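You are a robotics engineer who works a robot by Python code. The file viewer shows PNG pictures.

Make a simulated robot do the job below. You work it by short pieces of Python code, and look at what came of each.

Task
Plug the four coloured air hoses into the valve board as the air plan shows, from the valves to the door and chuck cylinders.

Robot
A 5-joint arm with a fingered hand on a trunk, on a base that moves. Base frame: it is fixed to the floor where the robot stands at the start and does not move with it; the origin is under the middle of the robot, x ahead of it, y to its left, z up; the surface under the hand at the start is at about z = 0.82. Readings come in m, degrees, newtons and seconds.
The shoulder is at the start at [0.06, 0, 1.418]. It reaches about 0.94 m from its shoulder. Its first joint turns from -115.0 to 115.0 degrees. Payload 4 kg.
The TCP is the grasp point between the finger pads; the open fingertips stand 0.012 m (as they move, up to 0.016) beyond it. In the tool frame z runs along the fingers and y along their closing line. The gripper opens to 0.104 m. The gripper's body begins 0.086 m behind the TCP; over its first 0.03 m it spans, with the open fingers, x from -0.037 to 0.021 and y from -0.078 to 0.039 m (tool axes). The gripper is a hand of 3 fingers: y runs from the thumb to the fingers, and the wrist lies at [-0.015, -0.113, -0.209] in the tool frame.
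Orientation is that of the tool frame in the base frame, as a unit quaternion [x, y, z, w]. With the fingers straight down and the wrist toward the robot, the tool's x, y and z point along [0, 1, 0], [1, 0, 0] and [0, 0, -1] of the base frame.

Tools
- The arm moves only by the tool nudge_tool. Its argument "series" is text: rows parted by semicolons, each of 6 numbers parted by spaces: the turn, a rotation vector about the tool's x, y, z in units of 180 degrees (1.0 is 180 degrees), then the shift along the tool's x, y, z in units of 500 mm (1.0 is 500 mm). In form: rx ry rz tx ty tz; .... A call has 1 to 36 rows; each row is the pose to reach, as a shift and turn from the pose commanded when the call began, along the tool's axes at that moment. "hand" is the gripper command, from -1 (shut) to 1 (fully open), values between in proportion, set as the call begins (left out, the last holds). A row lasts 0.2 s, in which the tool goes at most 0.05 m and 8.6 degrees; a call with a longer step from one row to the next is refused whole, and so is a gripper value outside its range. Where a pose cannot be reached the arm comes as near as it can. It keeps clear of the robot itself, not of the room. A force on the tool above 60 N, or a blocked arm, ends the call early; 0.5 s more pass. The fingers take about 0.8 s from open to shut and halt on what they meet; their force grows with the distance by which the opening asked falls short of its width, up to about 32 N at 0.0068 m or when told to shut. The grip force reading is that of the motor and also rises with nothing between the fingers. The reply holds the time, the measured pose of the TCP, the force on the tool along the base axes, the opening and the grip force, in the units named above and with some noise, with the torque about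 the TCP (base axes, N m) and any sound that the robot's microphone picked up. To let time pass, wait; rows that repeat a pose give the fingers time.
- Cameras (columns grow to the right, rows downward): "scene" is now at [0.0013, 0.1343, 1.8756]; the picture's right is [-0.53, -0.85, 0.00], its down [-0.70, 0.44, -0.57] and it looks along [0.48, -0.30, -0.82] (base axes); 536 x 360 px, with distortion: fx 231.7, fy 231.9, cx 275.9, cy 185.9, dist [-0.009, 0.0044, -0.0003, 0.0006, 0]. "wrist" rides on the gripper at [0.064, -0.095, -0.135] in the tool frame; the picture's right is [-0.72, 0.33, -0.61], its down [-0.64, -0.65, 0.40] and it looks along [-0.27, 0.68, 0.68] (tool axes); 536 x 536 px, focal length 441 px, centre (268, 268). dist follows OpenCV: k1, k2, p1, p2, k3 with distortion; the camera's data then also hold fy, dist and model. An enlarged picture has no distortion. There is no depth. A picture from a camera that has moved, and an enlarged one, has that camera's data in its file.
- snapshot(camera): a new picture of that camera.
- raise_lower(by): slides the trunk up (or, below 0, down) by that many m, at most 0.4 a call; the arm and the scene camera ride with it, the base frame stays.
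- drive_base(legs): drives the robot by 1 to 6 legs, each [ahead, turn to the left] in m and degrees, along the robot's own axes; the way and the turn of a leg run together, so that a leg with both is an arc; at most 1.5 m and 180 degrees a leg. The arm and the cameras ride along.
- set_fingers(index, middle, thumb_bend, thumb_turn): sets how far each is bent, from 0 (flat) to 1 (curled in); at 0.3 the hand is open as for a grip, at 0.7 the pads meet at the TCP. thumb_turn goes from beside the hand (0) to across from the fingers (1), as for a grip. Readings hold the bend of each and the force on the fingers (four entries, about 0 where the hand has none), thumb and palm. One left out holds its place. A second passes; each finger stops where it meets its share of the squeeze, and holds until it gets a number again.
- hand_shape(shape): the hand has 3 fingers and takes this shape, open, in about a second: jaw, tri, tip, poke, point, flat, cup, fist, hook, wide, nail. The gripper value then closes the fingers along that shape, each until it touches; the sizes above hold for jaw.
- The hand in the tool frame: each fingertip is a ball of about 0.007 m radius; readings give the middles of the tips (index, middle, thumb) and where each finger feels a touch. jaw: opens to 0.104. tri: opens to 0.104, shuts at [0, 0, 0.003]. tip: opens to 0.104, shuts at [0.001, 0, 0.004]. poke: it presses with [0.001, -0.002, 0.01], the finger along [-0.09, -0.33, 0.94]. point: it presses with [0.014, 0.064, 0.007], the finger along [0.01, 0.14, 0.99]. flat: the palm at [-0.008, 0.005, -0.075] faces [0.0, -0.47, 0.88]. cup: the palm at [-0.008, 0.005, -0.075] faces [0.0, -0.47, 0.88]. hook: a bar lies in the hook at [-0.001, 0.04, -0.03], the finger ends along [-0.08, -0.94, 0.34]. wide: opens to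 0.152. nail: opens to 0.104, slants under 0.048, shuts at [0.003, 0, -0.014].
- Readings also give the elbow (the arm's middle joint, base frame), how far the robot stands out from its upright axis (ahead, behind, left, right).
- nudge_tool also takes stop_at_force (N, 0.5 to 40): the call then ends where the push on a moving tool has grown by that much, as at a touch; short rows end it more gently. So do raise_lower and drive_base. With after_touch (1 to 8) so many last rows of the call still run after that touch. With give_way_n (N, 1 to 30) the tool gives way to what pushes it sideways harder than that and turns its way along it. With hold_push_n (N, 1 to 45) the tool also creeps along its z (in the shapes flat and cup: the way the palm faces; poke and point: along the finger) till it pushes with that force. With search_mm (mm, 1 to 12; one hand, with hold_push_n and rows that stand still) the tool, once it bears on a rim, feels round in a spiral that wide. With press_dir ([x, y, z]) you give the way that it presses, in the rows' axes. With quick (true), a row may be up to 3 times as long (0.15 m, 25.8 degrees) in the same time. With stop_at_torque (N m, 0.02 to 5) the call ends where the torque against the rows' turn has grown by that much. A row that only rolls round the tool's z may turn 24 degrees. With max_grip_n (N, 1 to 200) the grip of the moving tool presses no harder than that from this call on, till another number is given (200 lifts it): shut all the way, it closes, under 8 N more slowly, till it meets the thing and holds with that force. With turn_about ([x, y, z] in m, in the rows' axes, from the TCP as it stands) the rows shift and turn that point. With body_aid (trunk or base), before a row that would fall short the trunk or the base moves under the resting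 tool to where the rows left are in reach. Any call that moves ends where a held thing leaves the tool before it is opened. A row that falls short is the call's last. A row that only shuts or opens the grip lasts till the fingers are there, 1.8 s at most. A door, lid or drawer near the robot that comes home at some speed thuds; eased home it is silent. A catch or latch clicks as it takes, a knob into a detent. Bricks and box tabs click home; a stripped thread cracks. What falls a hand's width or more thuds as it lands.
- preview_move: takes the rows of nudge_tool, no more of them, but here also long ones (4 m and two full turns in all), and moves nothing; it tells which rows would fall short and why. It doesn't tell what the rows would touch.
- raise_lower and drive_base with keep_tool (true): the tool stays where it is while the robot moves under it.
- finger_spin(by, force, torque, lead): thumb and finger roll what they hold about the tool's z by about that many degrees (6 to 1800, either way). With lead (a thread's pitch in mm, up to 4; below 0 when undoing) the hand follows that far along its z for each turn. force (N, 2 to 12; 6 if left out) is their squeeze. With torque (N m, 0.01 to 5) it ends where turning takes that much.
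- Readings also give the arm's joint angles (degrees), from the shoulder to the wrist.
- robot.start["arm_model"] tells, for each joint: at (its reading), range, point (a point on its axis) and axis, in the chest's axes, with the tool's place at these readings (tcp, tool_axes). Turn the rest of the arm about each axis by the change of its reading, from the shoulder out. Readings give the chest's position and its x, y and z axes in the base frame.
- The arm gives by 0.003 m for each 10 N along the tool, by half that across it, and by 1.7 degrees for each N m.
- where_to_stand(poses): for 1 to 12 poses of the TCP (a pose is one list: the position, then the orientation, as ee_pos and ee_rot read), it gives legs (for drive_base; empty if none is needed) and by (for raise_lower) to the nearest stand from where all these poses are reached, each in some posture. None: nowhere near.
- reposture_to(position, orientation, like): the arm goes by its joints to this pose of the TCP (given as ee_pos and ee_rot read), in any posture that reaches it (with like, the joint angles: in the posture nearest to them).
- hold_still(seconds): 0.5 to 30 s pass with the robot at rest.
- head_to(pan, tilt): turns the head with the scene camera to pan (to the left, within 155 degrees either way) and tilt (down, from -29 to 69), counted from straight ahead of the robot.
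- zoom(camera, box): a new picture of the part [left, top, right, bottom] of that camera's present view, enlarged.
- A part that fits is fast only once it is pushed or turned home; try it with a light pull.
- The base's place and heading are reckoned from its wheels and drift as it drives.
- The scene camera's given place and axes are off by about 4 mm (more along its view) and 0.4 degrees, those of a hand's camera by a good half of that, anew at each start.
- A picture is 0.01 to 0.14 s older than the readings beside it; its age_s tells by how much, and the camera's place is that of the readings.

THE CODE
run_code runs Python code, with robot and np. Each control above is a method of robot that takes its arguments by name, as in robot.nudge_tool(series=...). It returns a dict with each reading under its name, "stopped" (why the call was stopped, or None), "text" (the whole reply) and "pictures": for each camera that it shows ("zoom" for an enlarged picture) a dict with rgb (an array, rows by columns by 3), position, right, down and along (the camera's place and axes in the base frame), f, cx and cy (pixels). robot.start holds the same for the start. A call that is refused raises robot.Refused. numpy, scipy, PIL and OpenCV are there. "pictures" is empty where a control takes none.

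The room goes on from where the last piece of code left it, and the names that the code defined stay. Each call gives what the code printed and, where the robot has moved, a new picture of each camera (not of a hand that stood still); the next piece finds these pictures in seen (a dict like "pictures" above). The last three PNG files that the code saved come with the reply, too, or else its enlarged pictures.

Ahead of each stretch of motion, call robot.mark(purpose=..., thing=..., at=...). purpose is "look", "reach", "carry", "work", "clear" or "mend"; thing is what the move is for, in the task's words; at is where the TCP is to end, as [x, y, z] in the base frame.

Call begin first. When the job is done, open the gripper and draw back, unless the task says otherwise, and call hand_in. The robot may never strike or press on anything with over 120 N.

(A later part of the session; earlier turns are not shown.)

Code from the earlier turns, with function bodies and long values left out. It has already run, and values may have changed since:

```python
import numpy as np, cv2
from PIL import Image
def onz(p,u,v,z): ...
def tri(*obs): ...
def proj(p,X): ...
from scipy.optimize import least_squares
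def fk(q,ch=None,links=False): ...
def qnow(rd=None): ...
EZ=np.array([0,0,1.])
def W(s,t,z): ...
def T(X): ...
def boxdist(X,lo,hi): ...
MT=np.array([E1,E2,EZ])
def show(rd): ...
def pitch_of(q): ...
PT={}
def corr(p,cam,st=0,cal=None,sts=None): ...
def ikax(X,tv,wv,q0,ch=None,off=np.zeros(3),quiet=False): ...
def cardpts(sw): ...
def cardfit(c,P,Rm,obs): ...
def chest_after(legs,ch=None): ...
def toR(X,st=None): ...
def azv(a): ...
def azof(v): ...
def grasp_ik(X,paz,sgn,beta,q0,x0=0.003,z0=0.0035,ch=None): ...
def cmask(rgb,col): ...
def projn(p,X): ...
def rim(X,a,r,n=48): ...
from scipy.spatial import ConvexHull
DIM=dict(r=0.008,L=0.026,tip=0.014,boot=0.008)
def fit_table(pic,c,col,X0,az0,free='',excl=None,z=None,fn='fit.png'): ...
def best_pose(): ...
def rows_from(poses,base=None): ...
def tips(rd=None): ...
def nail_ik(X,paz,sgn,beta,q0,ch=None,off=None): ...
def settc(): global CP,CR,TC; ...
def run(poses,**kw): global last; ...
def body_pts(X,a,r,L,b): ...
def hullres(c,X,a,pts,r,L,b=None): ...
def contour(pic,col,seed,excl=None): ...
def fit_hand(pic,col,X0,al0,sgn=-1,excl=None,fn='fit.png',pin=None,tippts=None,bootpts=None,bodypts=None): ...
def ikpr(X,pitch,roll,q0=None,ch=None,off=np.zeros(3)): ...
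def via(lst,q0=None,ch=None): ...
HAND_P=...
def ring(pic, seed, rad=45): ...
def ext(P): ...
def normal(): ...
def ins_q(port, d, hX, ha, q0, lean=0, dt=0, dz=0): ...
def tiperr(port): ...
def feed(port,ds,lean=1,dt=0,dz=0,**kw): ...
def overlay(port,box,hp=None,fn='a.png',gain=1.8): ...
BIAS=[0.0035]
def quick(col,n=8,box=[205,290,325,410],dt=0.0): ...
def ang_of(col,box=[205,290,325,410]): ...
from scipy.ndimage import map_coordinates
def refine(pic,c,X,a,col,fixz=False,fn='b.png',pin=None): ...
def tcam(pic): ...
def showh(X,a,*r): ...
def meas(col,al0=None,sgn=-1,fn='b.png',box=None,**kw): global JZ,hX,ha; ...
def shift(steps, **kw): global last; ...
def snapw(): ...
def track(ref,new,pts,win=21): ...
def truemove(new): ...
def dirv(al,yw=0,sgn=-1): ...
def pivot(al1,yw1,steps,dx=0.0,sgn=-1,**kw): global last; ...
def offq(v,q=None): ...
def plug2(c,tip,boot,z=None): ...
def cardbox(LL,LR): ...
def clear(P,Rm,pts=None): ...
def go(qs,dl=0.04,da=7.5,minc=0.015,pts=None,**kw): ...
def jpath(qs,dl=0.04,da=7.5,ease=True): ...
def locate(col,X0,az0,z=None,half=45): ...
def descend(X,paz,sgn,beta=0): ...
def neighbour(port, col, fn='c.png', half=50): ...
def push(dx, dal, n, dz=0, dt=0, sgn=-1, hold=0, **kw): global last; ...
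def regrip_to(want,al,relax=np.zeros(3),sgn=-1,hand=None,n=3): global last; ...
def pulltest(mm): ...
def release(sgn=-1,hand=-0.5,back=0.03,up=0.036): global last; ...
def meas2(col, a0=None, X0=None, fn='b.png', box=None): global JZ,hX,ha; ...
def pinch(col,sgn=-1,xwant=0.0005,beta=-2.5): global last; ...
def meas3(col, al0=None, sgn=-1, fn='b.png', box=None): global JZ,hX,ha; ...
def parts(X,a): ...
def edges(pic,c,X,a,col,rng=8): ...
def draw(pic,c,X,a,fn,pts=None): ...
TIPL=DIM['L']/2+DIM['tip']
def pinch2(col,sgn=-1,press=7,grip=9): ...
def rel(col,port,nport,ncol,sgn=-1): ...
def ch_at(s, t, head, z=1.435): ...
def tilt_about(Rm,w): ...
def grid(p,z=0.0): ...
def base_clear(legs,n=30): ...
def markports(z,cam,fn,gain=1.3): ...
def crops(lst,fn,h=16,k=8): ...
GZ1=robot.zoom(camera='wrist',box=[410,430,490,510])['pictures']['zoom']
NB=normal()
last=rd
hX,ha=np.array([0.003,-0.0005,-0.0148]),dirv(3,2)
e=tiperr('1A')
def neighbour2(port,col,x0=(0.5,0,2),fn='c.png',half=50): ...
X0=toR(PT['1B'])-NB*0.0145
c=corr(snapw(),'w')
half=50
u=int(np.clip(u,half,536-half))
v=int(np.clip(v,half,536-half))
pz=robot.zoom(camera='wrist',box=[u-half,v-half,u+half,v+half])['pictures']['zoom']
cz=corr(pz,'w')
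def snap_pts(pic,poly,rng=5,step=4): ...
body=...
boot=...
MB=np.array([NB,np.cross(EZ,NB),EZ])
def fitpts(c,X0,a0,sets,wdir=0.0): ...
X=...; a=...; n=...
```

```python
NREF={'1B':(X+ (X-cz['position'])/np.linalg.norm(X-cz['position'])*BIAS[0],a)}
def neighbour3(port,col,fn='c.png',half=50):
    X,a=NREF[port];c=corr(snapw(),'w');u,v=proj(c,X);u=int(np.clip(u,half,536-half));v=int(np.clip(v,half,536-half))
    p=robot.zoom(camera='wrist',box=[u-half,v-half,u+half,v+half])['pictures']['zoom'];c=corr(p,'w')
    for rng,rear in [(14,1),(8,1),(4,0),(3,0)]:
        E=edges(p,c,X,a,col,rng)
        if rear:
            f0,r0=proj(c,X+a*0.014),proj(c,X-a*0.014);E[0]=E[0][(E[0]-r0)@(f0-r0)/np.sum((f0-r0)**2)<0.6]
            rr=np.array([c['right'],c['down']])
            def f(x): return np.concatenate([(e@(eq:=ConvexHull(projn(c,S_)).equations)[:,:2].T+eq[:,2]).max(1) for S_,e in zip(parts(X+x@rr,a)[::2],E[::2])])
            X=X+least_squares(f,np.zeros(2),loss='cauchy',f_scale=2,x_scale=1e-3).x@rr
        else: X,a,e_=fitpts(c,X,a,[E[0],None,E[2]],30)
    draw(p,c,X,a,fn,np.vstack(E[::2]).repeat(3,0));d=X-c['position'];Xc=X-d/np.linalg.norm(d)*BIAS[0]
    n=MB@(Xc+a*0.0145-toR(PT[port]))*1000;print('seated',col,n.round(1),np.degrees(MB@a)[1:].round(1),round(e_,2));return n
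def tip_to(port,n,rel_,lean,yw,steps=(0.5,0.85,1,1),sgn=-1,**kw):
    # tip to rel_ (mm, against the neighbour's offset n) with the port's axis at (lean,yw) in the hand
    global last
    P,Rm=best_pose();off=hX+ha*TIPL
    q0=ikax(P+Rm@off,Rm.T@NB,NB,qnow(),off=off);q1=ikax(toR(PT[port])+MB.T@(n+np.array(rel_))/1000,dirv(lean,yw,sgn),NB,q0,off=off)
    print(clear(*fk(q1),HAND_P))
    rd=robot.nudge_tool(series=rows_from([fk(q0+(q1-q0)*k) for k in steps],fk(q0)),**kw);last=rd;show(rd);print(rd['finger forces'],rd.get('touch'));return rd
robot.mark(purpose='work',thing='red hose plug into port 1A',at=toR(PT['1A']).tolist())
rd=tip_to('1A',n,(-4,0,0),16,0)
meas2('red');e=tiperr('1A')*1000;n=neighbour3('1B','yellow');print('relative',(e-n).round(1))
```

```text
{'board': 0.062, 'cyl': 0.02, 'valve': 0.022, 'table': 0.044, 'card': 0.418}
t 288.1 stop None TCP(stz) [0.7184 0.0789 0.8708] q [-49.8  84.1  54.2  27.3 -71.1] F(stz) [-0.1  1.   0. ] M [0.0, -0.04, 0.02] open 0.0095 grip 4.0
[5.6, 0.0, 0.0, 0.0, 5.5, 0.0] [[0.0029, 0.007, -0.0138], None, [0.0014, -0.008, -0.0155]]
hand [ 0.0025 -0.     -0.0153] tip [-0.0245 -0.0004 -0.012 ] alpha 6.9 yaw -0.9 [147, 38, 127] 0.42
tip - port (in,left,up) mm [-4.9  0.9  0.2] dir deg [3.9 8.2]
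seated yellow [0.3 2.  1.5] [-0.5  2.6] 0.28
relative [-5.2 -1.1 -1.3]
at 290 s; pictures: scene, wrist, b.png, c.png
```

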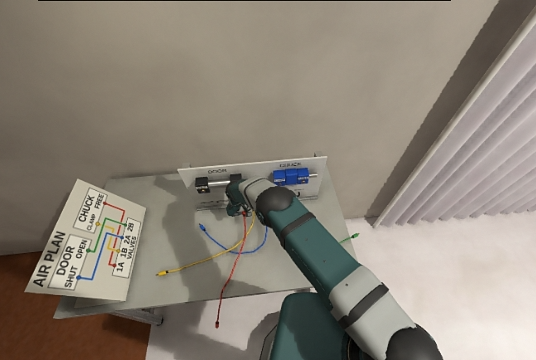

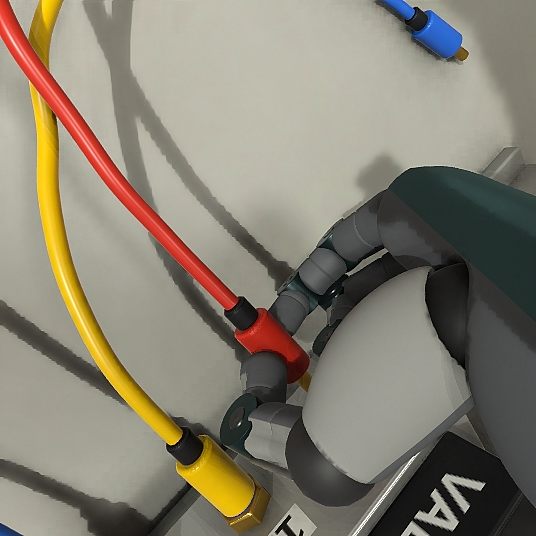

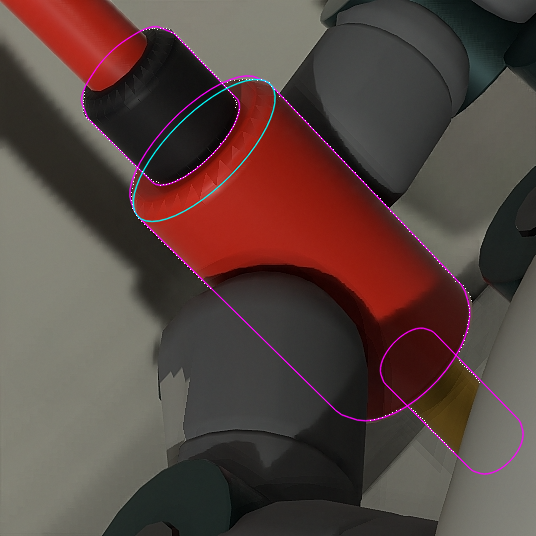

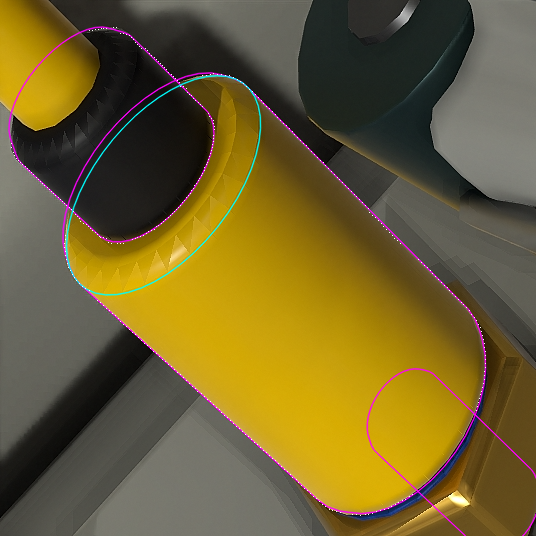

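```python
rd=shift([(2,0.8,1.4),(4.5,0.8,1.4),(6.5,0.8,1.4),(8.5,0.8,1.4),(10,0.8,1.4)],stop_at_force=2.5)
meas2('red');e=tiperr('1A')*1000;n=neighbour3('1B','yellow');print('relative',(e-n).round(1))
```

```text
t 294.1 stop stopped in row 5: the force on the tool changed by as much as was asked; the commanded pose now lies on the row's line, as far along as the tool got TCP(stz) [0.725  0.0812 0.872 ] q [-49.6  85.4  50.9  29.3 -71.3] F(stz) [-1.7  0.3 -0.1] M [0.0, 0.01, 0.03] open 0.0094 grip 5.3
[6.2, 0.1, 0.0, 0.0, 5.8, 0.0] []
hand [ 0.0031 -0.0003 -0.0154] tip [-0.0237 -0.0005 -0.0109] alpha 9.5 yaw -0.3 [146, 45, 126] 0.41
tip - port (in,left,up) mm [ 2.6  2.7 -0.3] dir deg [3.1 5.7]
seated yellow [0.1 3.3 0.3] [-0.5  3. ] 0.26
relative [ 2.4 -0.6 -0.6]
at 294 s; pictures: scene, wrist, b.png, c.png
```

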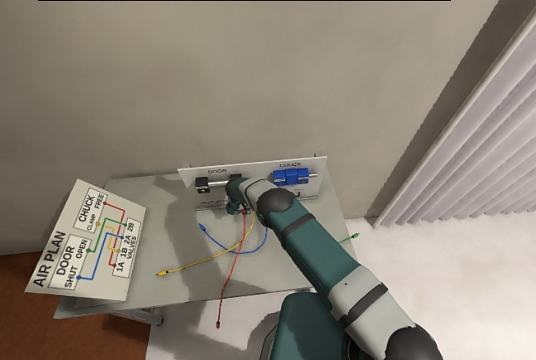

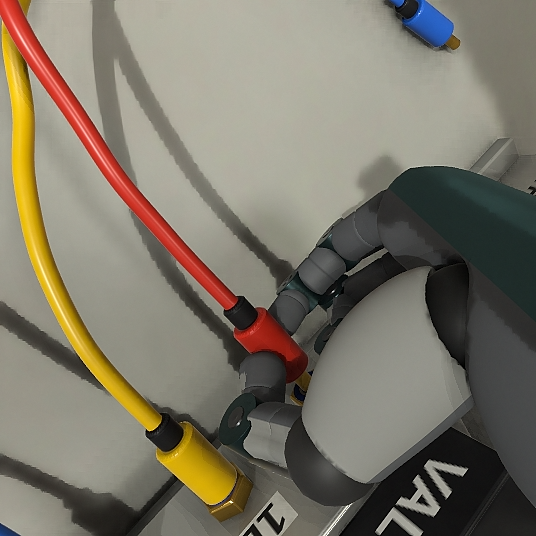

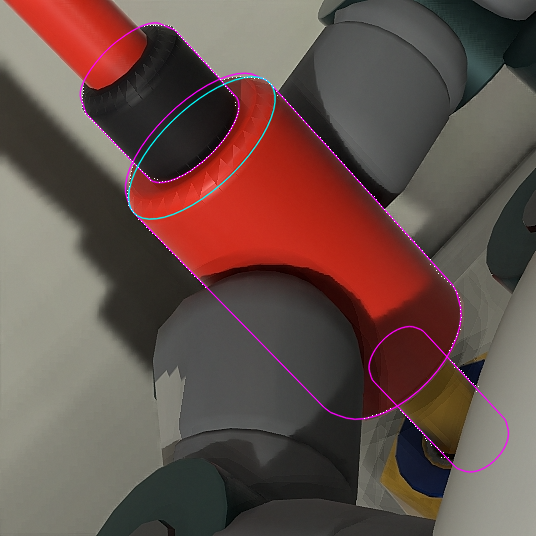

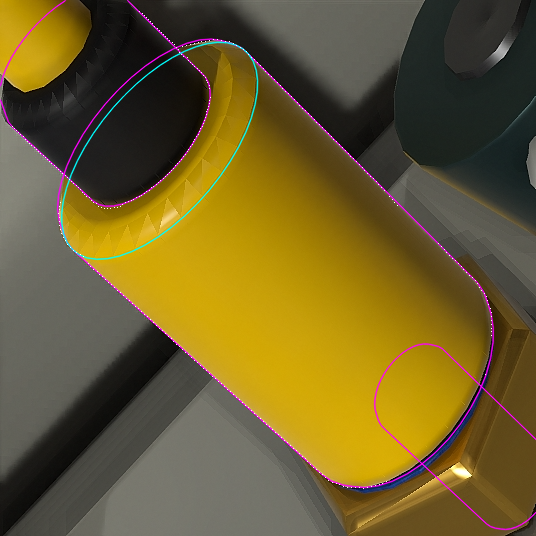

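```python
def rel3(col='red',port='1A',np_='1B',nc='yellow'):
    meas2(col);e=tiperr(port)*1000;n=neighbour3(np_,nc);print('relative',(e-n).round(1));return e-n
rd=push(2.0,4,4,dz=2.0,dt=1.5,stop_at_force=8)
rel3()
```

```text
hand lean 16.0 -0.0
t 295.4 stop None TCP(stz) [0.7271 0.0824 0.8724] q [-49.7  83.   56.6  22.2 -73.2] F(stz) [-2.3  1.2 -1.2] M [0.01, -0.04, -0.01] open 0.0095 grip 9.0
[8.1, 0.0, 0.1, 0.0, 7.0, 0.0] [[0.0024, 0.0058, -0.0131], None, [0.0032, -0.008, -0.0148]] []
hand [ 0.0034 -0.0006 -0.0157] tip [-0.0228 -0.0007 -0.0087] alpha 14.9 yaw -0.1 [142, 45, 127] 0.44
tip - port (in,left,up) mm [2.5 1.  1.9] dir deg [2.4 4.5]
seated yellow [-0.6  1.6  1.7] [-0.6  2.7] 0.39
relative [ 3.1 -0.7  0.2]
at 295 s; pictures: scene, wrist, b.png, c.png
```

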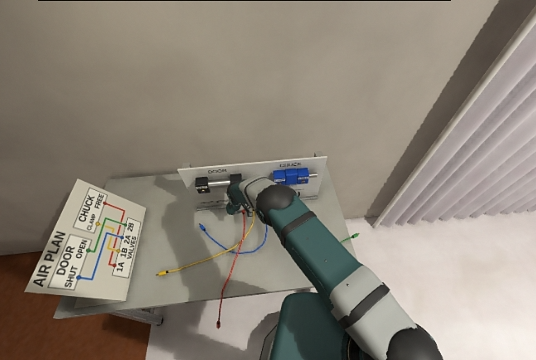

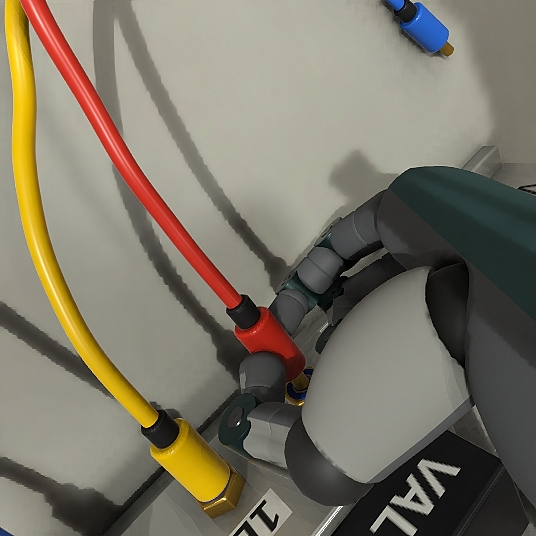

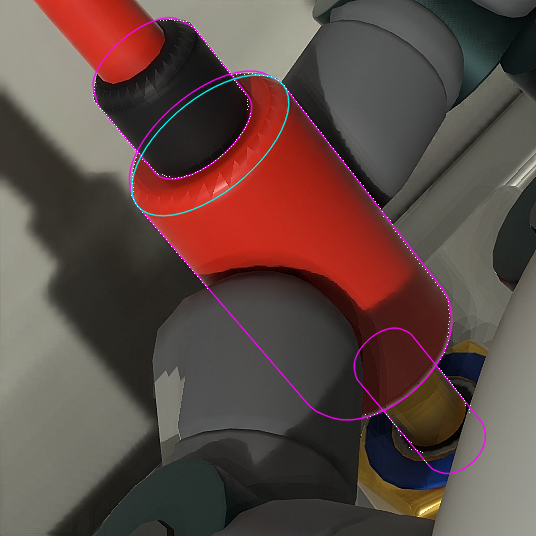

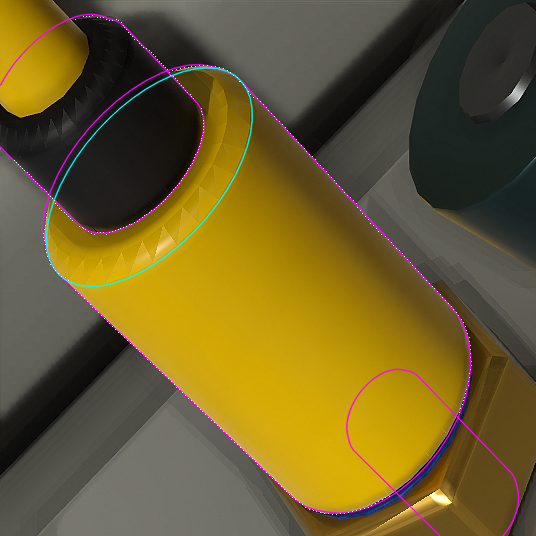

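```python
rd=push(7,4,6,dz=1.8,dt=1.5,hand=-1,max_grip_n=22,stop_at_force=14)
rel3()
```

```text
hand lean 20.0 0.1
t 296.9 stop None TCP(stz) [0.733  0.0826 0.8753] q [-49.6  81.9  59.7  16.9 -75.2] F(stz) [-6.6 -2.7 -3.6] M [0.04, -0.03, 0.03] open 0.0078 grip 21.9
[21.4, 0.0, 0.0, 0.0, 21.3, 0.0] [[0.0035, 0.0065, -0.0119], None, [0.0019, -0.0081, -0.014]] []
hand [ 0.0045 -0.0002 -0.016 ] tip [-0.0202  0.0013 -0.0046] alpha 24.7 yaw 3.3 [112, 27, 114] 0.54
tip - port (in,left,up) mm [6.1 1.9 0.2] dir deg [ 2.2 -2.4]
seated yellow [-1.   1.8  2.1] [-0.5  2.6] 0.44
relative [ 7.1  0.  -1.9]
at 297 s; pictures: scene, wrist, b.png, c.png
```

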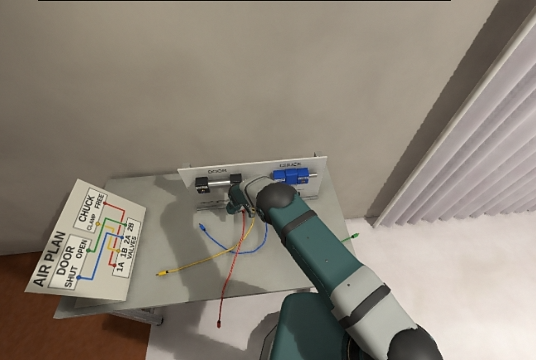

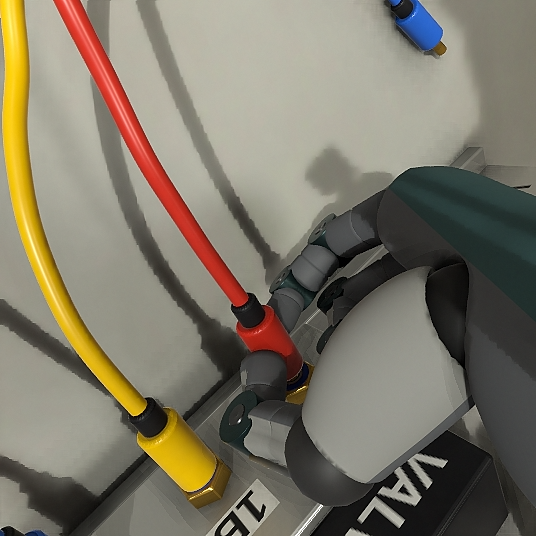

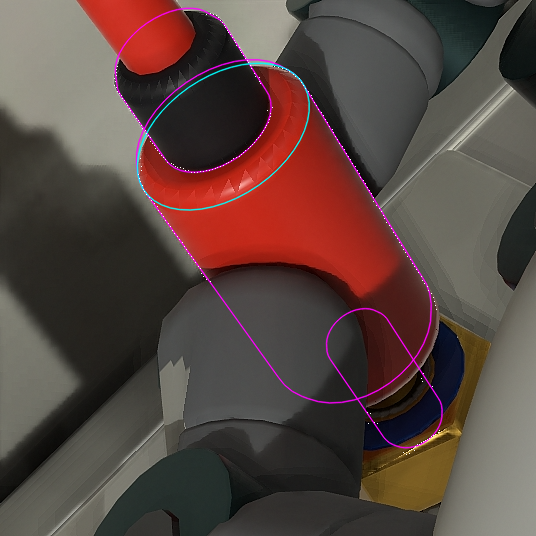

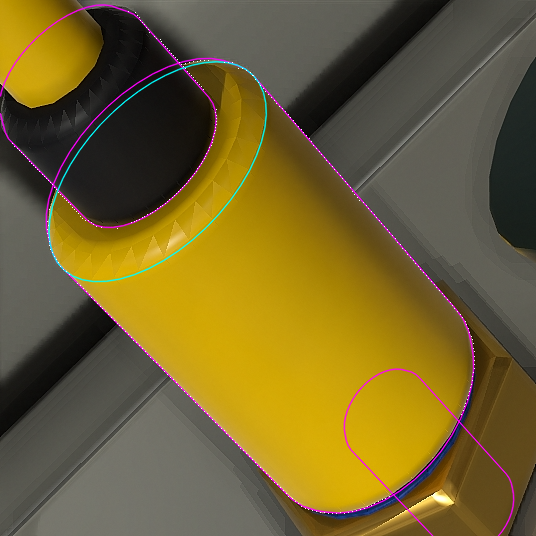

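```python
rd=push(11,1,6,dz=-1.0,dt=-0.7,stop_at_force=12)
rel3()
```

```text
hand lean 23.7 0.2
t 298.4 stop None TCP(stz) [0.7403 0.0835 0.8741] q [-49.3  83.   57.7  17.4 -76.4] F(stz) [-14.1   1.   -3.1] M [-0.06, -0.06, 0.02] open 0.0081 grip 21.6
[24.1, 0.0, 0.0, 0.0, 22.0, 0.1] [[0.0034, 0.0054, -0.0122], None, [0.0032, -0.0078, -0.0136]] ['heard: snap']
hand [ 0.0052 -0.0005 -0.0172] tip [-0.0199 -0.0005 -0.0067] alpha 22.6 yaw 0.1 [138, 50, 107] 0.44
tip - port (in,left,up) mm [13.3  1.   2.2] dir deg [1.2 1.8]
seated yellow [0.2 2.  1.5] [-0.5  2.7] 0.66
relative [13.1 -1.   0.7]
at 298 s; pictures: scene, wrist, b.png, c.png
```

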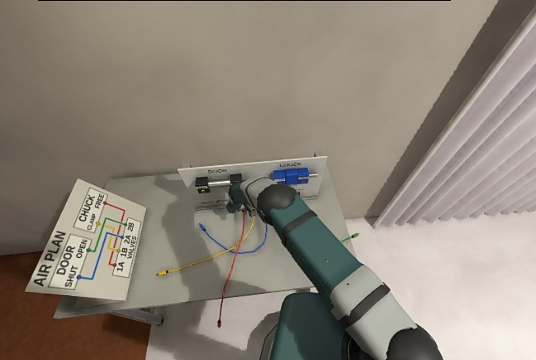

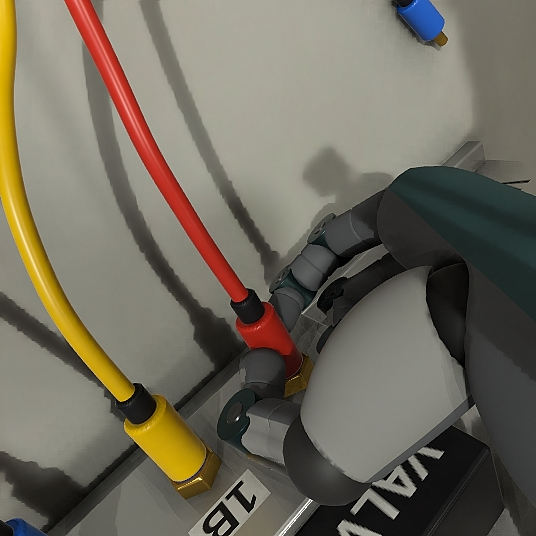

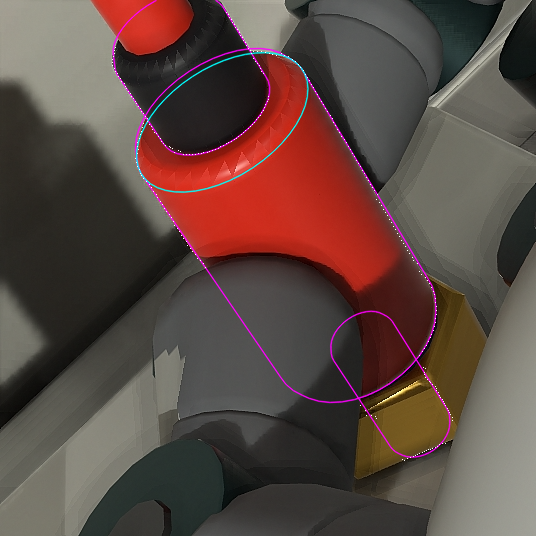

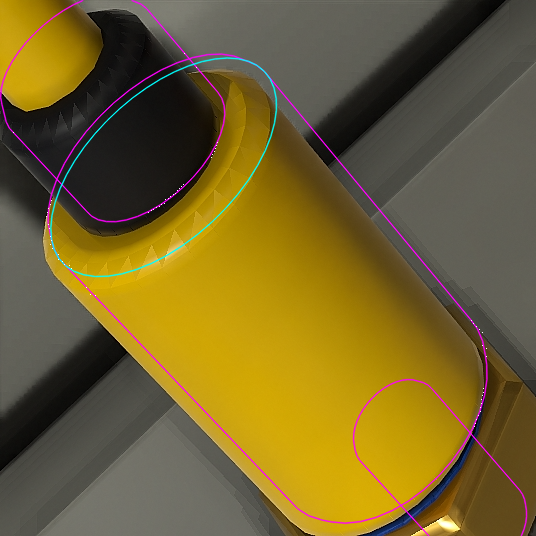

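```python
rd=pulltest(12.5)
meas2('red');tiperr('1A')
```

```text
t 299.8 stop None TCP(stz) [0.7365 0.0831 0.8746] q [-49.5  81.8  60.1  15.8 -75.9] F(stz) [ 3.8 -0.7 -3.5] M [-0.03, 0.13, -0.05] open 0.0066 grip 22.2
[23.7, 0.0, 0.0, 0.1, 19.9, 0.0] ['mean force: [4.14, -0.83, -2.96]']
hand [ 0.0019 -0.0004 -0.0156] tip [-0.0232 -0.0002 -0.0052] alpha 22.5 yaw 0.4 [134, 56, 121] 0.51
tip - port (in,left,up) mm [12.8  1.7  1.7] dir deg [1.3 1.8]
at 300 s; pictures: scene, wrist, b.png
```

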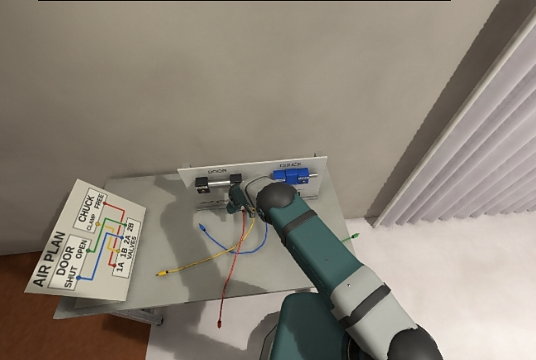

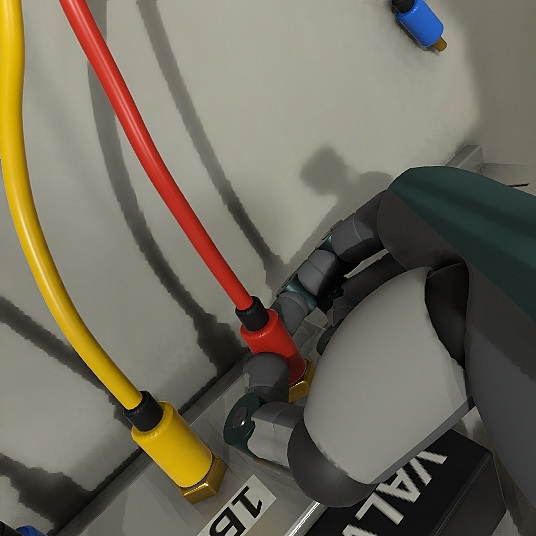

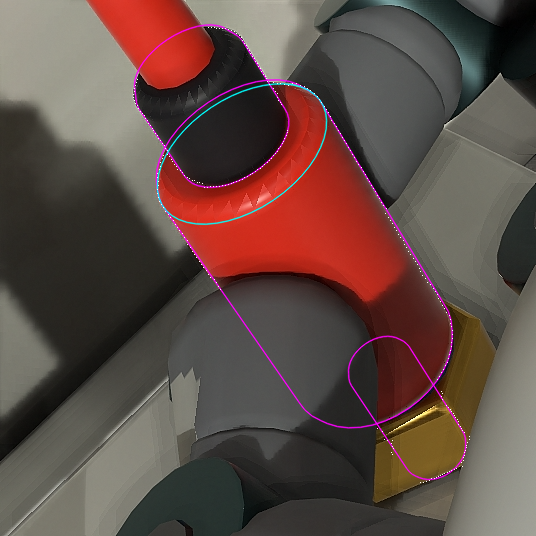

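```python
GZ2=robot.zoom(camera='scene',box=[325,215,385,255])['pictures']['zoom']
robot.mark(purpose='clear',thing='red hose plug in 1A',at=W(0.69,0.09,0.91).tolist())
rd=release()
RZ1=robot.zoom(camera='scene',box=[150,205,330,335])['pictures']['zoom']
Image.fromarray(GZ2['rgb']).save('a.png');Image.fromarray(RZ1['rgb']).save('b.png')
```

```text
t 303.5 stop None TCP(stz) [0.6889 0.0987 0.913 ] q [-52.6  71.3  76.7   8.7 -72.9] F(stz) [-0.4 -0.6  0.1] M [0.01, -0.02, 0.01] open 0.0264 grip 0.1
at 303 s; pictures: scene, wrist, a.png, b.png
```

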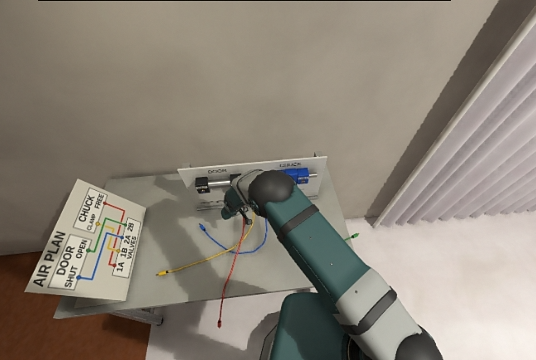

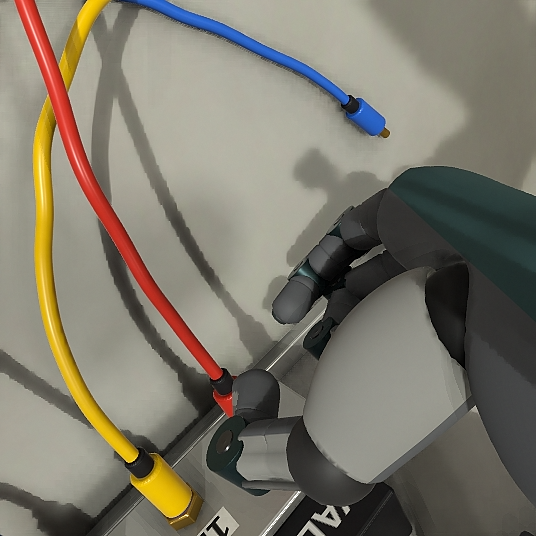

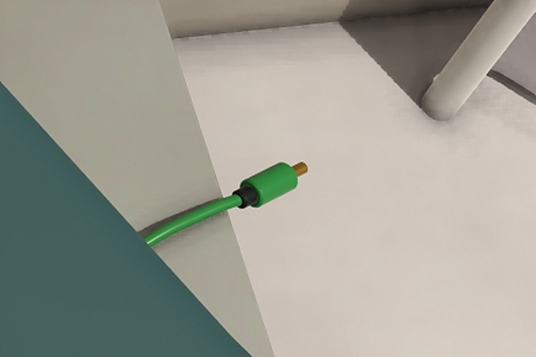

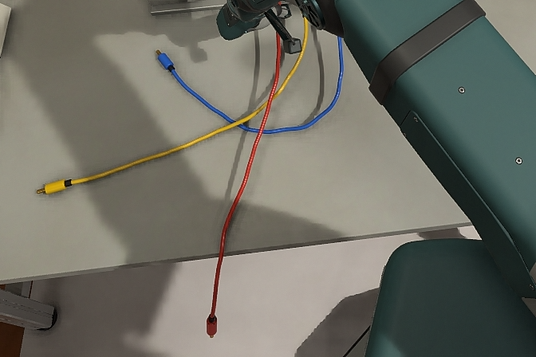

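```python
cA,cB=corr(GZ1,'w'),corr(GZ2,'s')
Xg,e_=tri((cA,290,300),(cB,270,184));print(T(Xg),e_)
pA=contour(GZ1,'green',(340,350),lambda x,y:(x<300)&(y<310)&(np.hypot(x-255,y-255)<62)|(x<187)|((y<200)&(x<245)))
pB=contour(GZ2,'green',(272,184),lambda x,y:x<238)
def un(x): return Xg+x[:3],azv(x[3]*1000)*np.cos(x[4]*50)+EZ*np.sin(x[4]*50)
def f(x):
    X,a=un(x);return np.r_[(hullres(cA,X,a,pA,DIM['r'],DIM['L'])+0.5)/2,hullres(cB,X+x[5:8],a,pB,DIM['r'],DIM['L'])+0.5,np.repeat(x[5:8]/0.002,3)]
x=np.r_[0,0,0,-0.07,-0.004,0,0,0]
for fs in (20,5,1.5): x=least_squares(f,x,loss='cauchy',f_scale=fs,x_scale=1e-3).x
Xg,ag=un(x);print(T(Xg),azof(ag),np.degrees(np.arcsin(ag[2])),x[5:])
draw(GZ1,cA,Xg,ag,'a.png',pA);draw(GZ2,cB,Xg+x[5:],ag,'b.png',pB)
print('edge',T(onz(cB,225,210,0.821)),T(onz(cB,170,30,0.821)),T(onz(cA,186,240,0.821)))
o=np.array([0.003,-0.001,-0.016])
for al in (-10,-5,0,5,10):
    q=ikax(Xg,dirv(al),ag,np.array([0,70,90,0,-40.]),off=o);P,Rm=fk(q);print(al,q.round(0),'ytilt',round(tilt_about(Rm,0)),[T(P+Rm@np.array(t)).round(3) for t in last['fingertips']])
```

```text
[ 0.5676 -0.4084  0.8203] [0.0007329150281636565, 0.0007329150281635438]
[ 0.5726 -0.414   0.817 ] -67.31551433028528 -13.462055958806502 [-0.0001  0.0002 -0.0112]
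edge [ 0.5556 -0.3814  0.821 ] [ 0.6582 -0.3831  0.821 ] [ 0.559  -0.3857  0.821 ]
IK miss 0.0002537952784061594 [  4.4992 113.2635  12.3058  81.1571 -43.6234]
-10 [  4. 113.  12.  81. -44.] ytilt -53 [array([ 0.578, -0.406,  0.8  ]), array([ 0.598, -0.424,  0.833]), array([ 0.561, -0.421,  0.833])]
-5 [  4. 102.  34.  67. -47.] ytilt -50 [array([ 0.581, -0.406,  0.799]), array([ 0.6  , -0.423,  0.834]), array([ 0.562, -0.422,  0.831])]
0 [  4.  95.  48.  55. -50.] ytilt -47 [array([ 0.582, -0.406,  0.8  ]), array([ 0.599, -0.421,  0.836]), array([ 0.562, -0.423,  0.831])]
5 [  4.  90.  58.  45. -52.] ytilt -44 [array([ 0.584, -0.406,  0.8  ]), array([ 0.597, -0.419,  0.839]), array([ 0.561, -0.423,  0.83 ])]
10 [  4.  87.  66.  35. -55.] ytilt -41 [array([ 0.585, -0.406,  0.801]), array([ 0.595, -0.417,  0.841]), array([ 0.56 , -0.423,  0.829])]
at 303 s; pictures: a.png, b.png
```

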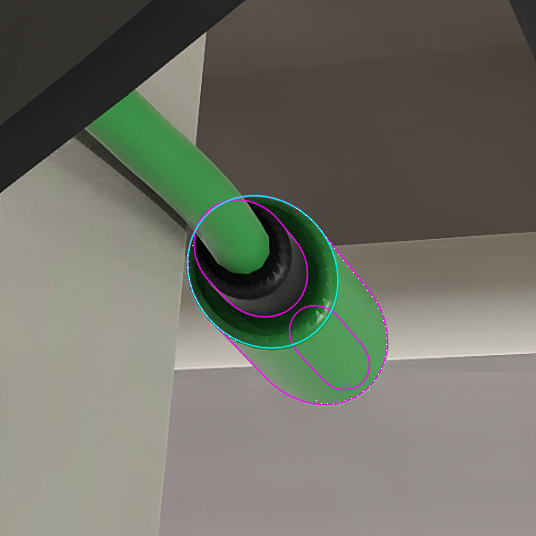

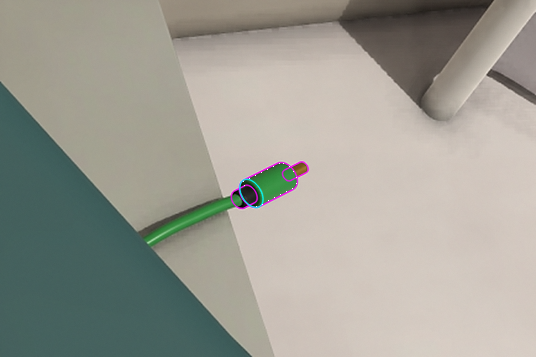

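```python
Xg=W(0.570,-0.411,0.819);ag=azv(-68)*np.cos(np.radians(12))-EZ*np.sin(np.radians(12))
og=np.array([0.003,-0.001,-0.017])
qg=ikax(Xg,dirv(5),ag,np.array([0,80,70,30,-50.]),off=og);print(qg,clear(*fk(qg),HAND_P))
qh=ikax(Xg,dirv(5),ag,qg,off=og+[0,0,0.06]);print(qh,T(fk(qh)[0]),clear(*fk(qh),HAND_P),pitch_of(qh))
robot.mark(purpose='reach',thing='free plug of the green hose',at=Xg.tolist())
qs=via([(0.63,0.04,0.975,68,-68),(0.60,-0.25,0.96,75,-58)])+[qh];print(np.round(qs))
rd=go(qs,dl=0.045,hand=-0.42)
c_=corr(snapw(),'w');u,v=proj(c_,Xg);print(u,v)
GZ3=robot.zoom(camera='wrist',box=[int(u)-55,int(v)-55,int(u)+55,int(v)+55])['pictures']['zoom'];draw(GZ3,corr(GZ3,'w'),Xg,ag,'a.png')
```

```text
[  3.8181  88.1787  62.0733  40.5534 -51.3316] {'board': 0.141, 'cyl': 0.174, 'valve': 0.291, 'table': 0.0, 'card': 0.92}
[  0.7645  85.7916  57.5245  48.0395 -48.391 ] [ 0.6011 -0.4043  0.8481] {'board': 0.099, 'cyl': 0.148, 'valve': 0.267, 'table': 0.013, 'card': 0.917} 101.35470498207141
[[-53.  71.  77.   9. -73.]
 [-50.  57.  99.   2. -68.]
 [-17.  54. 109.   1. -58.]
 [  1.  86.  58.  48. -48.]]
16 rows; clearance [0.066, 0.087, 0.104, 0.105, 0.103, 0.096, 0.089, 0.085, 0.083, 0.081, 0.084, 0.087, 0.064, 0.04, 0.02, 0.013]
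NOT RUN
15889.350286020202 -7726.8799583470045
Traceback (most recent call last):
  File "code152", line 9, in <module>
    GZ3=robot.zoom(camera='wrist',box=[int(u)-55,int(v)-55,int(u)+55,int(v)+55])['pictures']['zoom'];draw(GZ3,corr(GZ3,'w'),Xg,ag,'a.png')
        ~~~~~~~~~~^^^^^^^^^^^^^^^^^^^^^^^^^^^^^^^^^^^^^^^^^^^^^^^^^^^^^^^^^^^^^^
Refused: 15834 is not a number from 0 to 536
at 303 s; pictures: none, as the robot has not moved
```

```python
print(np.round(HAND_P[::1][[0,7,8,15]],3))
for i in range(0,216,8): print(i,HAND_P[i:i+8].min(0).round(3),HAND_P[i:i+8].max(0).round(3))
def tabclear(q,ch=None):
    P,Rm=fk(q,ch);X=(HAND_P@Rm.T+P)@MT.T;d=boxdist(X,[0.365,-0.385,0.7],[1.02,0.82,0.821]);i=d.argmin();return round(d[i],3),HAND_P[i].round(3)
for az in (-68,-76,-84):
  for dip in (12,0):
    a=azv(az)*np.cos(np.radians(dip))-EZ*np.sin(np.radians(dip))
    for al in (-5,5,15,25):
        q=ikax(Xg,dirv(al),a,np.array([0,70,90,0,-40.]),off=og,quiet=True);print(az,dip,al,q.round(0),round(tilt_about(fk(q)[1],0)),tabclear(q))
```

```text
[[-0.005  0.003 -0.022]
 [ 0.011  0.003 -0.014]
 [ 0.011  0.003 -0.006]
 [ 0.011  0.01  -0.022]]
0 [-0.005  0.003 -0.022] [ 0.011  0.003 -0.006]
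8 [-0.005  0.003 -0.022] [ 0.011  0.01  -0.006]
16 [-0.005  0.01  -0.022] [ 0.011  0.018 -0.006]
24 [-0.005 -0.021 -0.022] [ 0.011  0.018 -0.006]
32 [-0.005 -0.021 -0.022] [ 0.011 -0.014 -0.006]
40 [-0.005 -0.014 -0.022] [ 0.011 -0.006 -0.006]
48 [-0.02  -0.006 -0.06 ] [ 0.011  0.    -0.006]
56 [-0.02  0.   -0.06] [ 0.012  0.022 -0.024]
64 [-0.02   0.022 -0.06 ] [ 0.012  0.022 -0.024]
72 [-0.02   0.045 -0.06 ] [ 0.012  0.045 -0.024]
80 [-0.008 -0.045 -0.06 ] [ 0.012  0.045 -0.02 ]
88 [-0.008 -0.045 -0.06 ] [ 0.012 -0.032 -0.02 ]
96 [-0.008 -0.032 -0.06 ] [ 0.012 -0.02  -0.02 ]
104 [-0.028 -0.06  -0.086] [ 0.012 -0.02  -0.02 ]
112 [-0.028 -0.06  -0.086] [ 0.024 -0.01  -0.06 ]
120 [-0.028 -0.01  -0.086] [ 0.024  0.04  -0.06 ]
128 [-0.037 -0.078 -0.116] [ 0.024  0.04  -0.06 ]
136 [-0.037 -0.078 -0.116] [ 0.021 -0.078 -0.086]
144 [-0.037 -0.02  -0.116] [ 0.021 -0.02  -0.086]
152 [-0.037 -0.02  -0.116] [ 0.021  0.039 -0.086]
160 [ 0.021 -0.115 -0.155] [ 0.065  0.039 -0.086]
168 [ 0.045 -0.115 -0.155] [ 0.085 -0.095 -0.12 ]
176 [ 0.045 -0.095 -0.155] [ 0.085 -0.075 -0.12 ]
184 [-0.06 -0.16 -0.25] [ 0.085 -0.075 -0.12 ]
192 [-0.06 -0.16 -0.25] [ 0.03 -0.11 -0.16]
200 [-0.06 -0.11 -0.25] [ 0.03 -0.06 -0.16]
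208 [-0.06 -0.06 -0.25] [ 0.03 -0.06 -0.16]
-68 12 -5 [  4.  98.  42.  61. -46.] -50 (np.float64(0.0), array([ 0.012,  0.045, -0.06 ]))
-68 12 5 [  4.  88.  62.  41. -51.] -43 (np.float64(0.0), array([ 0.012,  0.045, -0.06 ]))
-68 12 15 [  4.  82.  76.  22. -56.] -37 (np.float64(0.0), array([ 0.012,  0.045, -0.042]))
-68 12 25 [  3.  79.  87.   4. -60.] -31 (np.float64(0.0), array([ 0.012,  0.045, -0.042]))
-68 0 -5 [  4.  85.  69.  31. -45.] -41 (np.float64(0.0), array([ 0.012,  0.045, -0.042]))
-68 0 5 [  4.  80.  82.  13. -50.] -33 (np.float64(0.0), array([ 0.012,  0.045, -0.042]))
-68 0 15 [  4.  78.  91.  -5. -55.] -27 (np.float64(0.0), array([ 0.012,  0.045, -0.042]))
-68 0 25 [  3.  78.  98. -24. -59.] -20 (np.float64(0.0), array([ 0.012,  0.045, -0.042]))
-76 12 -5 [  5. 103.  33.  69. -38.] -54 (np.float64(0.0), array([ 0.024,  0.04 , -0.06 ]))
-76 12 5 [  4.  89.  59.  44. -44.] -45 (np.float64(0.0), array([ 0.012,  0.045, -0.06 ]))
-76 12 15 [  4.  82.  76.  22. -49.] -37 (np.float64(0.0), array([ 0.012,  0.045, -0.042]))
-76 12 25 [  4.  78.  88.   1. -52.] -29 (np.float64(0.0), array([ 0.012,  0.045, -0.042]))
-76 0 -5 [  5.  85.  68.  33. -37.] -42 (np.float64(0.004), array([ 0.024,  0.04 , -0.06 ]))
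-76 0 5 [  4.  80.  82.  12. -43.] -32 (np.float64(0.003), array([ 0.012,  0.045, -0.042]))
-76 0 15 [  4.  78.  93.  -9. -47.] -23 (np.float64(0.0), array([ 0.012,  0.045, -0.042]))
-76 0 25 [  4.  79. 100. -31. -50.] -14 (np.float64(0.004), array([ 0.012,  0.045, -0.024]))
-84 12 -5 [  5. 113.  12.  82. -31.] -58 (np.float64(0.0), array([ 0.024,  0.04 , -0.06 ]))
-84 12 5 [  5.  91.  55.  48. -37.] -48 (np.float64(0.0), array([ 0.024,  0.04 , -0.06 ]))
-84 12 15 [  4.  82.  75.  22. -41.] -37 (np.float64(0.004), array([ 0.012,  0.045, -0.042]))
-84 12 25 [  4.  78.  90.  -4. -44.] -25 (np.float64(0.002), array([ 0.012,  0.045, -0.042]))
-84 0 -5 [  5.  86.  66.  35. -29.] -43 (np.float64(0.003), array([ 0.024,  0.04 , -0.06 ]))
-84 0 5 [  5.  80.  83.  10. -35.] -31 (np.float64(0.009), array([ 0.012,  0.045, -0.042]))
-84 0 15 [  5.  78.  95. -16. -39.] -18 (np.float64(0.007), array([ 0.012,  0.045, -0.042]))
-84 0 25 [  4.  81. 102. -42. -41.] -5 (np.float64(0.01), array([ 0.012,  0.045, -0.024]))
at 303 s; pictures: none, as the robot has not moved
```

```python
z_=robot.zoom(camera='wrist',box=[250,160,430,340])['pictures']['zoom'];c=tcam(z_)
im=np.clip(z_['rgb'].astype(float)*1.7,0,255).astype(np.uint8).copy()
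for y in np.arange(0.0,0.061,0.01):
    for z in np.arange(-0.08,0.001,0.01):
        u,v=proj(c,np.array([0.005,y,z]))
        if 0<u<536 and 0<v<536:
            cv2.circle(im,(int(u),int(v)),2,(255,0,0),-1)
            if round(y*100)%2==0 and round(z*100)%2==0: cv2.putText(im,'%d,%d'%(round(y*1000),round(z*1000)),(int(u)+3,int(v)),0,0.4,(255,255,0),1)
u,v=proj(c,np.array(last['fingertips'][0]));cv2.circle(im,(int(u),int(v)),4,(0,255,0),-1)
Image.fromarray(cv2.resize(im,None,fx=1.6,fy=1.6)).save('a.png');print(last['fingertips'])
```

```text
[[0.0025, 0.0203, -0.0135], [-0.0083, -0.0039, -0.047], [0.0027, -0.0206, -0.0152]]
at 303 s; pictures: a.png
```

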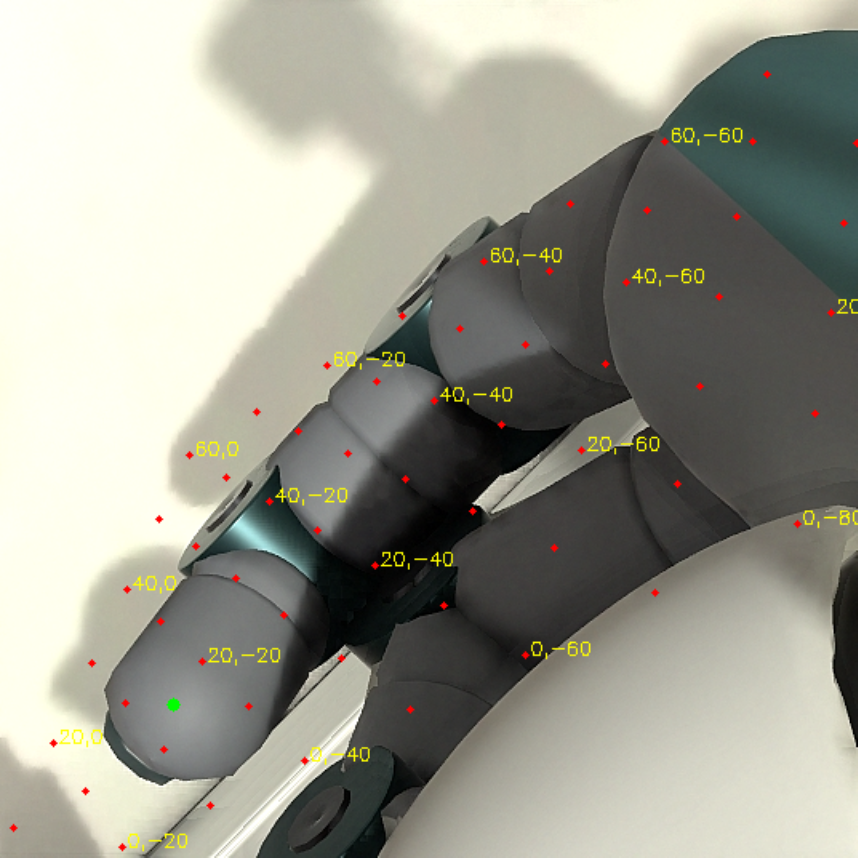

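```python
def caps(pl,n=5): 
    pl=np.array(pl,float)/1000;return np.vstack([a+(b-a)*k for a,b in zip(pl,pl[1:]) for k in np.linspace(0,1,n)])
FING=np.vstack([caps([(3,20,-13.5,7.5),(4,31,-25,8.5),(5,44,-39,9.5),(8,35,-70,12)]),caps([(3,-20.5,-15,8),(2,-32,-27,10),(-2,-45,-50,13),(-10,-50,-80,22)]),caps([(-8,-4,-47,8),(-11,14,-32,9),(-12,35,-42,10),(-12,32,-70,12)])])
def tabclear2(q,ch=None):
    P,Rm=fk(q,ch);X=(FING[:,:3]@Rm.T+P)@MT.T;d=boxdist(X,[0.365,-0.385,0.7],[1.02,0.82,0.821])-FING[:,3];i=d.argmin();return round(float(d[i]),3),(FING[i]*1000).round().tolist()
for sgn,q0 in [(-1,[0,70,90,0,-40.]),(1,[0,70,70,40,130.])]:
  for az,dip in [(-68,12),(-74,6)]:
    a=azv(az)*np.cos(np.radians(dip))-EZ*np.sin(np.radians(dip))
    for al in (-15,-5,5,15,25):
        q=ikax(Xg,dirv(al,0,sgn),a,np.array(q0),off=og,quiet=True);P,Rm=fk(q);print(sgn,az,dip,al,q.round(0),round(tilt_about(Rm,0)),tabclear2(q),np.linalg.norm(P+Rm@og-Xg).round(3))
for al in (-5,0,5,10,20):
    for d in (0.003,0.012):
        a=dirv(al,0,1);q=ikax(toR(PT['OPEN'])+NB*d,a,NB,np.array([-50,70,60,40,100.]),off=og+a*TIPL,quiet=True);P,Rm=fk(q);print(al,d,q.round(0),round(tilt_about(Rm,0)),clear(P,Rm,HAND_P),np.linalg.norm(P+Rm@(og+a*TIPL)-toR(PT['OPEN'])-NB*d).round(3))
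```

```text
-1 -68 12 -15 [  5. 113.  12.  83. -39.] -55 (-0.004, [8.0, 35.0, -70.0, 12.0]) 0.006
-1 -68 12 -5 [  4.  98.  42.  61. -46.] -50 (-0.008, [7.0, 37.0, -62.0, 11.0]) 0.0
-1 -68 12 5 [  4.  88.  62.  41. -51.] -43 (-0.011, [7.0, 40.0, -55.0, 11.0]) 0.0
-1 -68 12 15 [  4.  82.  76.  22. -56.] -37 (-0.01, [6.0, 42.0, -47.0, 10.0]) 0.0
-1 -68 12 25 [  3.  79.  87.   4. -60.] -31 (-0.01, [6.0, 42.0, -47.0, 10.0]) 0.0
-1 -74 6 -15 [  5. 108.  22.  76. -32.] -57 (0.005, [8.0, 35.0, -70.0, 12.0]) 0.0
-1 -74 6 -5 [  5.  92.  55.  48. -39.] -48 (-0.002, [7.0, 37.0, -62.0, 11.0]) 0.0
-1 -74 6 5 [  4.  84.  72.  27. -45.] -39 (-0.006, [7.0, 40.0, -55.0, 11.0]) 0.0
-1 -74 6 15 [  4.  79.  85.   7. -49.] -31 (-0.008, [6.0, 42.0, -47.0, 10.0]) 0.0
-1 -74 6 25 [  4.  78.  95. -14. -53.] -23 (-0.008, [5.0, 44.0, -39.0, 10.0]) 0.0
1 -68 12 -15 [  6.  92.  54.  65. 121.] -18 (0.011, [3.0, -20.0, -15.0, 8.0]) 0.0
1 -68 12 -5 [  6.  85.  70.  46. 126.] -23 (0.012, [3.0, -20.0, -15.0, 8.0]) 0.0
1 -68 12 5 [  6.  80.  81.  29. 133.] -29 (0.012, [-11.0, 14.0, -32.0, 9.0]) 0.0
1 -68 12 15 [  5.  78.  91.  12. 140.] -37 (0.008, [-11.0, 14.0, -32.0, 9.0]) 0.0
1 -68 12 25 [  5.  78.  97.  -6. 150.] -46 (0.003, [-12.0, 33.0, -63.0, 12.0]) 0.0
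1 -74 6 -15 [  6.  88.  62.  56. 128.] -19 (0.013, [3.0, -20.0, -15.0, 8.0]) 0.0
1 -74 6 -5 [  6.  82.  77.  36. 134.] -26 (0.013, [-11.0, 14.0, -32.0, 9.0]) 0.0
1 -74 6 5 [  5.  78.  88.  16. 140.] -35 (0.008, [-11.0, 14.0, -32.0, 9.0]) 0.0
1 -74 6 15 [  5.  78.  96.  -3. 148.] -44 (0.005, [-12.0, 34.0, -56.0, 11.0]) 0.0
1 -74 6 25 [  4.  80. 102. -23. 158.] -56 (-0.006, [-12.0, 32.0, -70.0, 12.0]) 0.0
-5 0.003 [-47.  70.  56.  58. 112.] -35 {'board': 0.03, 'cyl': 0.008, 'valve': 0.058, 'table': 0.178, 'card': 0.495} 0.0
-5 0.012 [-47.  72.  53.  59. 112.] -35 {'board': 0.03, 'cyl': 0.002, 'valve': 0.055, 'table': 0.178, 'card': 0.495} 0.0
0 0.003 [-47.  67.  64.  49. 115.] -37 {'board': 0.037, 'cyl': 0.011, 'valve': 0.058, 'table': 0.178, 'card': 0.495} 0.0
0 0.012 [-47.  69.  60.  51. 115.] -37 {'board': 0.037, 'cyl': 0.004, 'valve': 0.055, 'table': 0.178, 'card': 0.496} 0.0
5 0.003 [-47.  65.  70.  41. 118.] -39 {'board': 0.042, 'cyl': 0.015, 'valve': 0.057, 'table': 0.175, 'card': 0.495} 0.0
5 0.012 [-47.  66.  67.  43. 118.] -39 {'board': 0.042, 'cyl': 0.007, 'valve': 0.054, 'table': 0.175, 'card': 0.496} 0.0
10 0.003 [-47.  62.  75.  34. 122.] -41 {'board': 0.047, 'cyl': 0.019, 'valve': 0.057, 'table': 0.172, 'card': 0.495} 0.0
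10 0.012 [-47.  64.  72.  35. 122.] -41 {'board': 0.046, 'cyl': 0.011, 'valve': 0.053, 'table': 0.172, 'card': 0.496} 0.0
20 0.003 [-48.  60.  84.  19. 129.] -47 {'board': 0.059, 'cyl': 0.021, 'valve': 0.055, 'table': 0.165, 'card': 0.496} 0.0
20 0.012 [-47.  61.  82.  20. 129.] -47 {'board': 0.054, 'cyl': 0.012, 'valve': 0.051, 'table': 0.166, 'card': 0.496} 0.0
at 303 s; pictures: none, as the robot has not moved
```

```python
qg=ikax(Xg,dirv(3,0,1),ag,np.array([6,80,80,30,130.]),off=og)
qh=ikax(Xg,dirv(3,0,1),ag,qg,off=og+[0,0,0.055]);print(qh,T(fk(qh)[0]),pitch_of(qh))
qs=via([(0.63,0.06,0.975,72,-60),(0.57,-0.08,0.98,80,0),(0.55,-0.27,0.96,92,75)])+[qh];print(np.round(qs))
rd=go(qs,dl=0.045,da=8.2,hand=-0.42)
if rd:
    c_=corr(snapw(),'w');u,v=proj(c_,Xg);print(u,v)
    GZ3=robot.zoom(camera='wrist',box=[int(u)-55,int(v)-55,int(u)+55,int(v)+55])['pictures']['zoom'];draw(GZ3,corr(GZ3,'w'),Xg,ag,'a.png')
```

```text
[  9.0881  72.3782  89.2444  30.3984 128.3248] [ 0.5525 -0.4201  0.8516] 102.02011595378137
[[-53.  71.  77.   9. -73.]
 [-51.  59.  93.  10. -60.]
 [-35.  51. 111.   8.   0.]
 [ -7.  53. 114.  15.  75.]
 [  9.  72.  89.  30. 128.]]
34 rows; clearance [0.065, 0.087, 0.095, 0.099, 0.1, 0.1, 0.106, 0.113, 0.1, 0.093, 0.092, 0.092, 0.094, 0.095, 0.093, 0.093, 0.095, 0.1, 0.11, 0.127, 0.127, 0.122, 0.121, 0.121, 0.118, 0.113, 0.107, 0.098, 0.087, 0.076, 0.063, 0.052, 0.046, 0.046]
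t 310.8 stop None TCP(stz) [ 0.5494 -0.418   0.8514] q [  9.1  72.2  90.   29.7 128.8] F(stz) [ 0.3 -0.2  0.7] M [-0.02, -0.02, 0.0] open 0.03 grip 0.1
193.61861366951956 382.245780470431
at 311 s; pictures: scene, wrist, a.png
```

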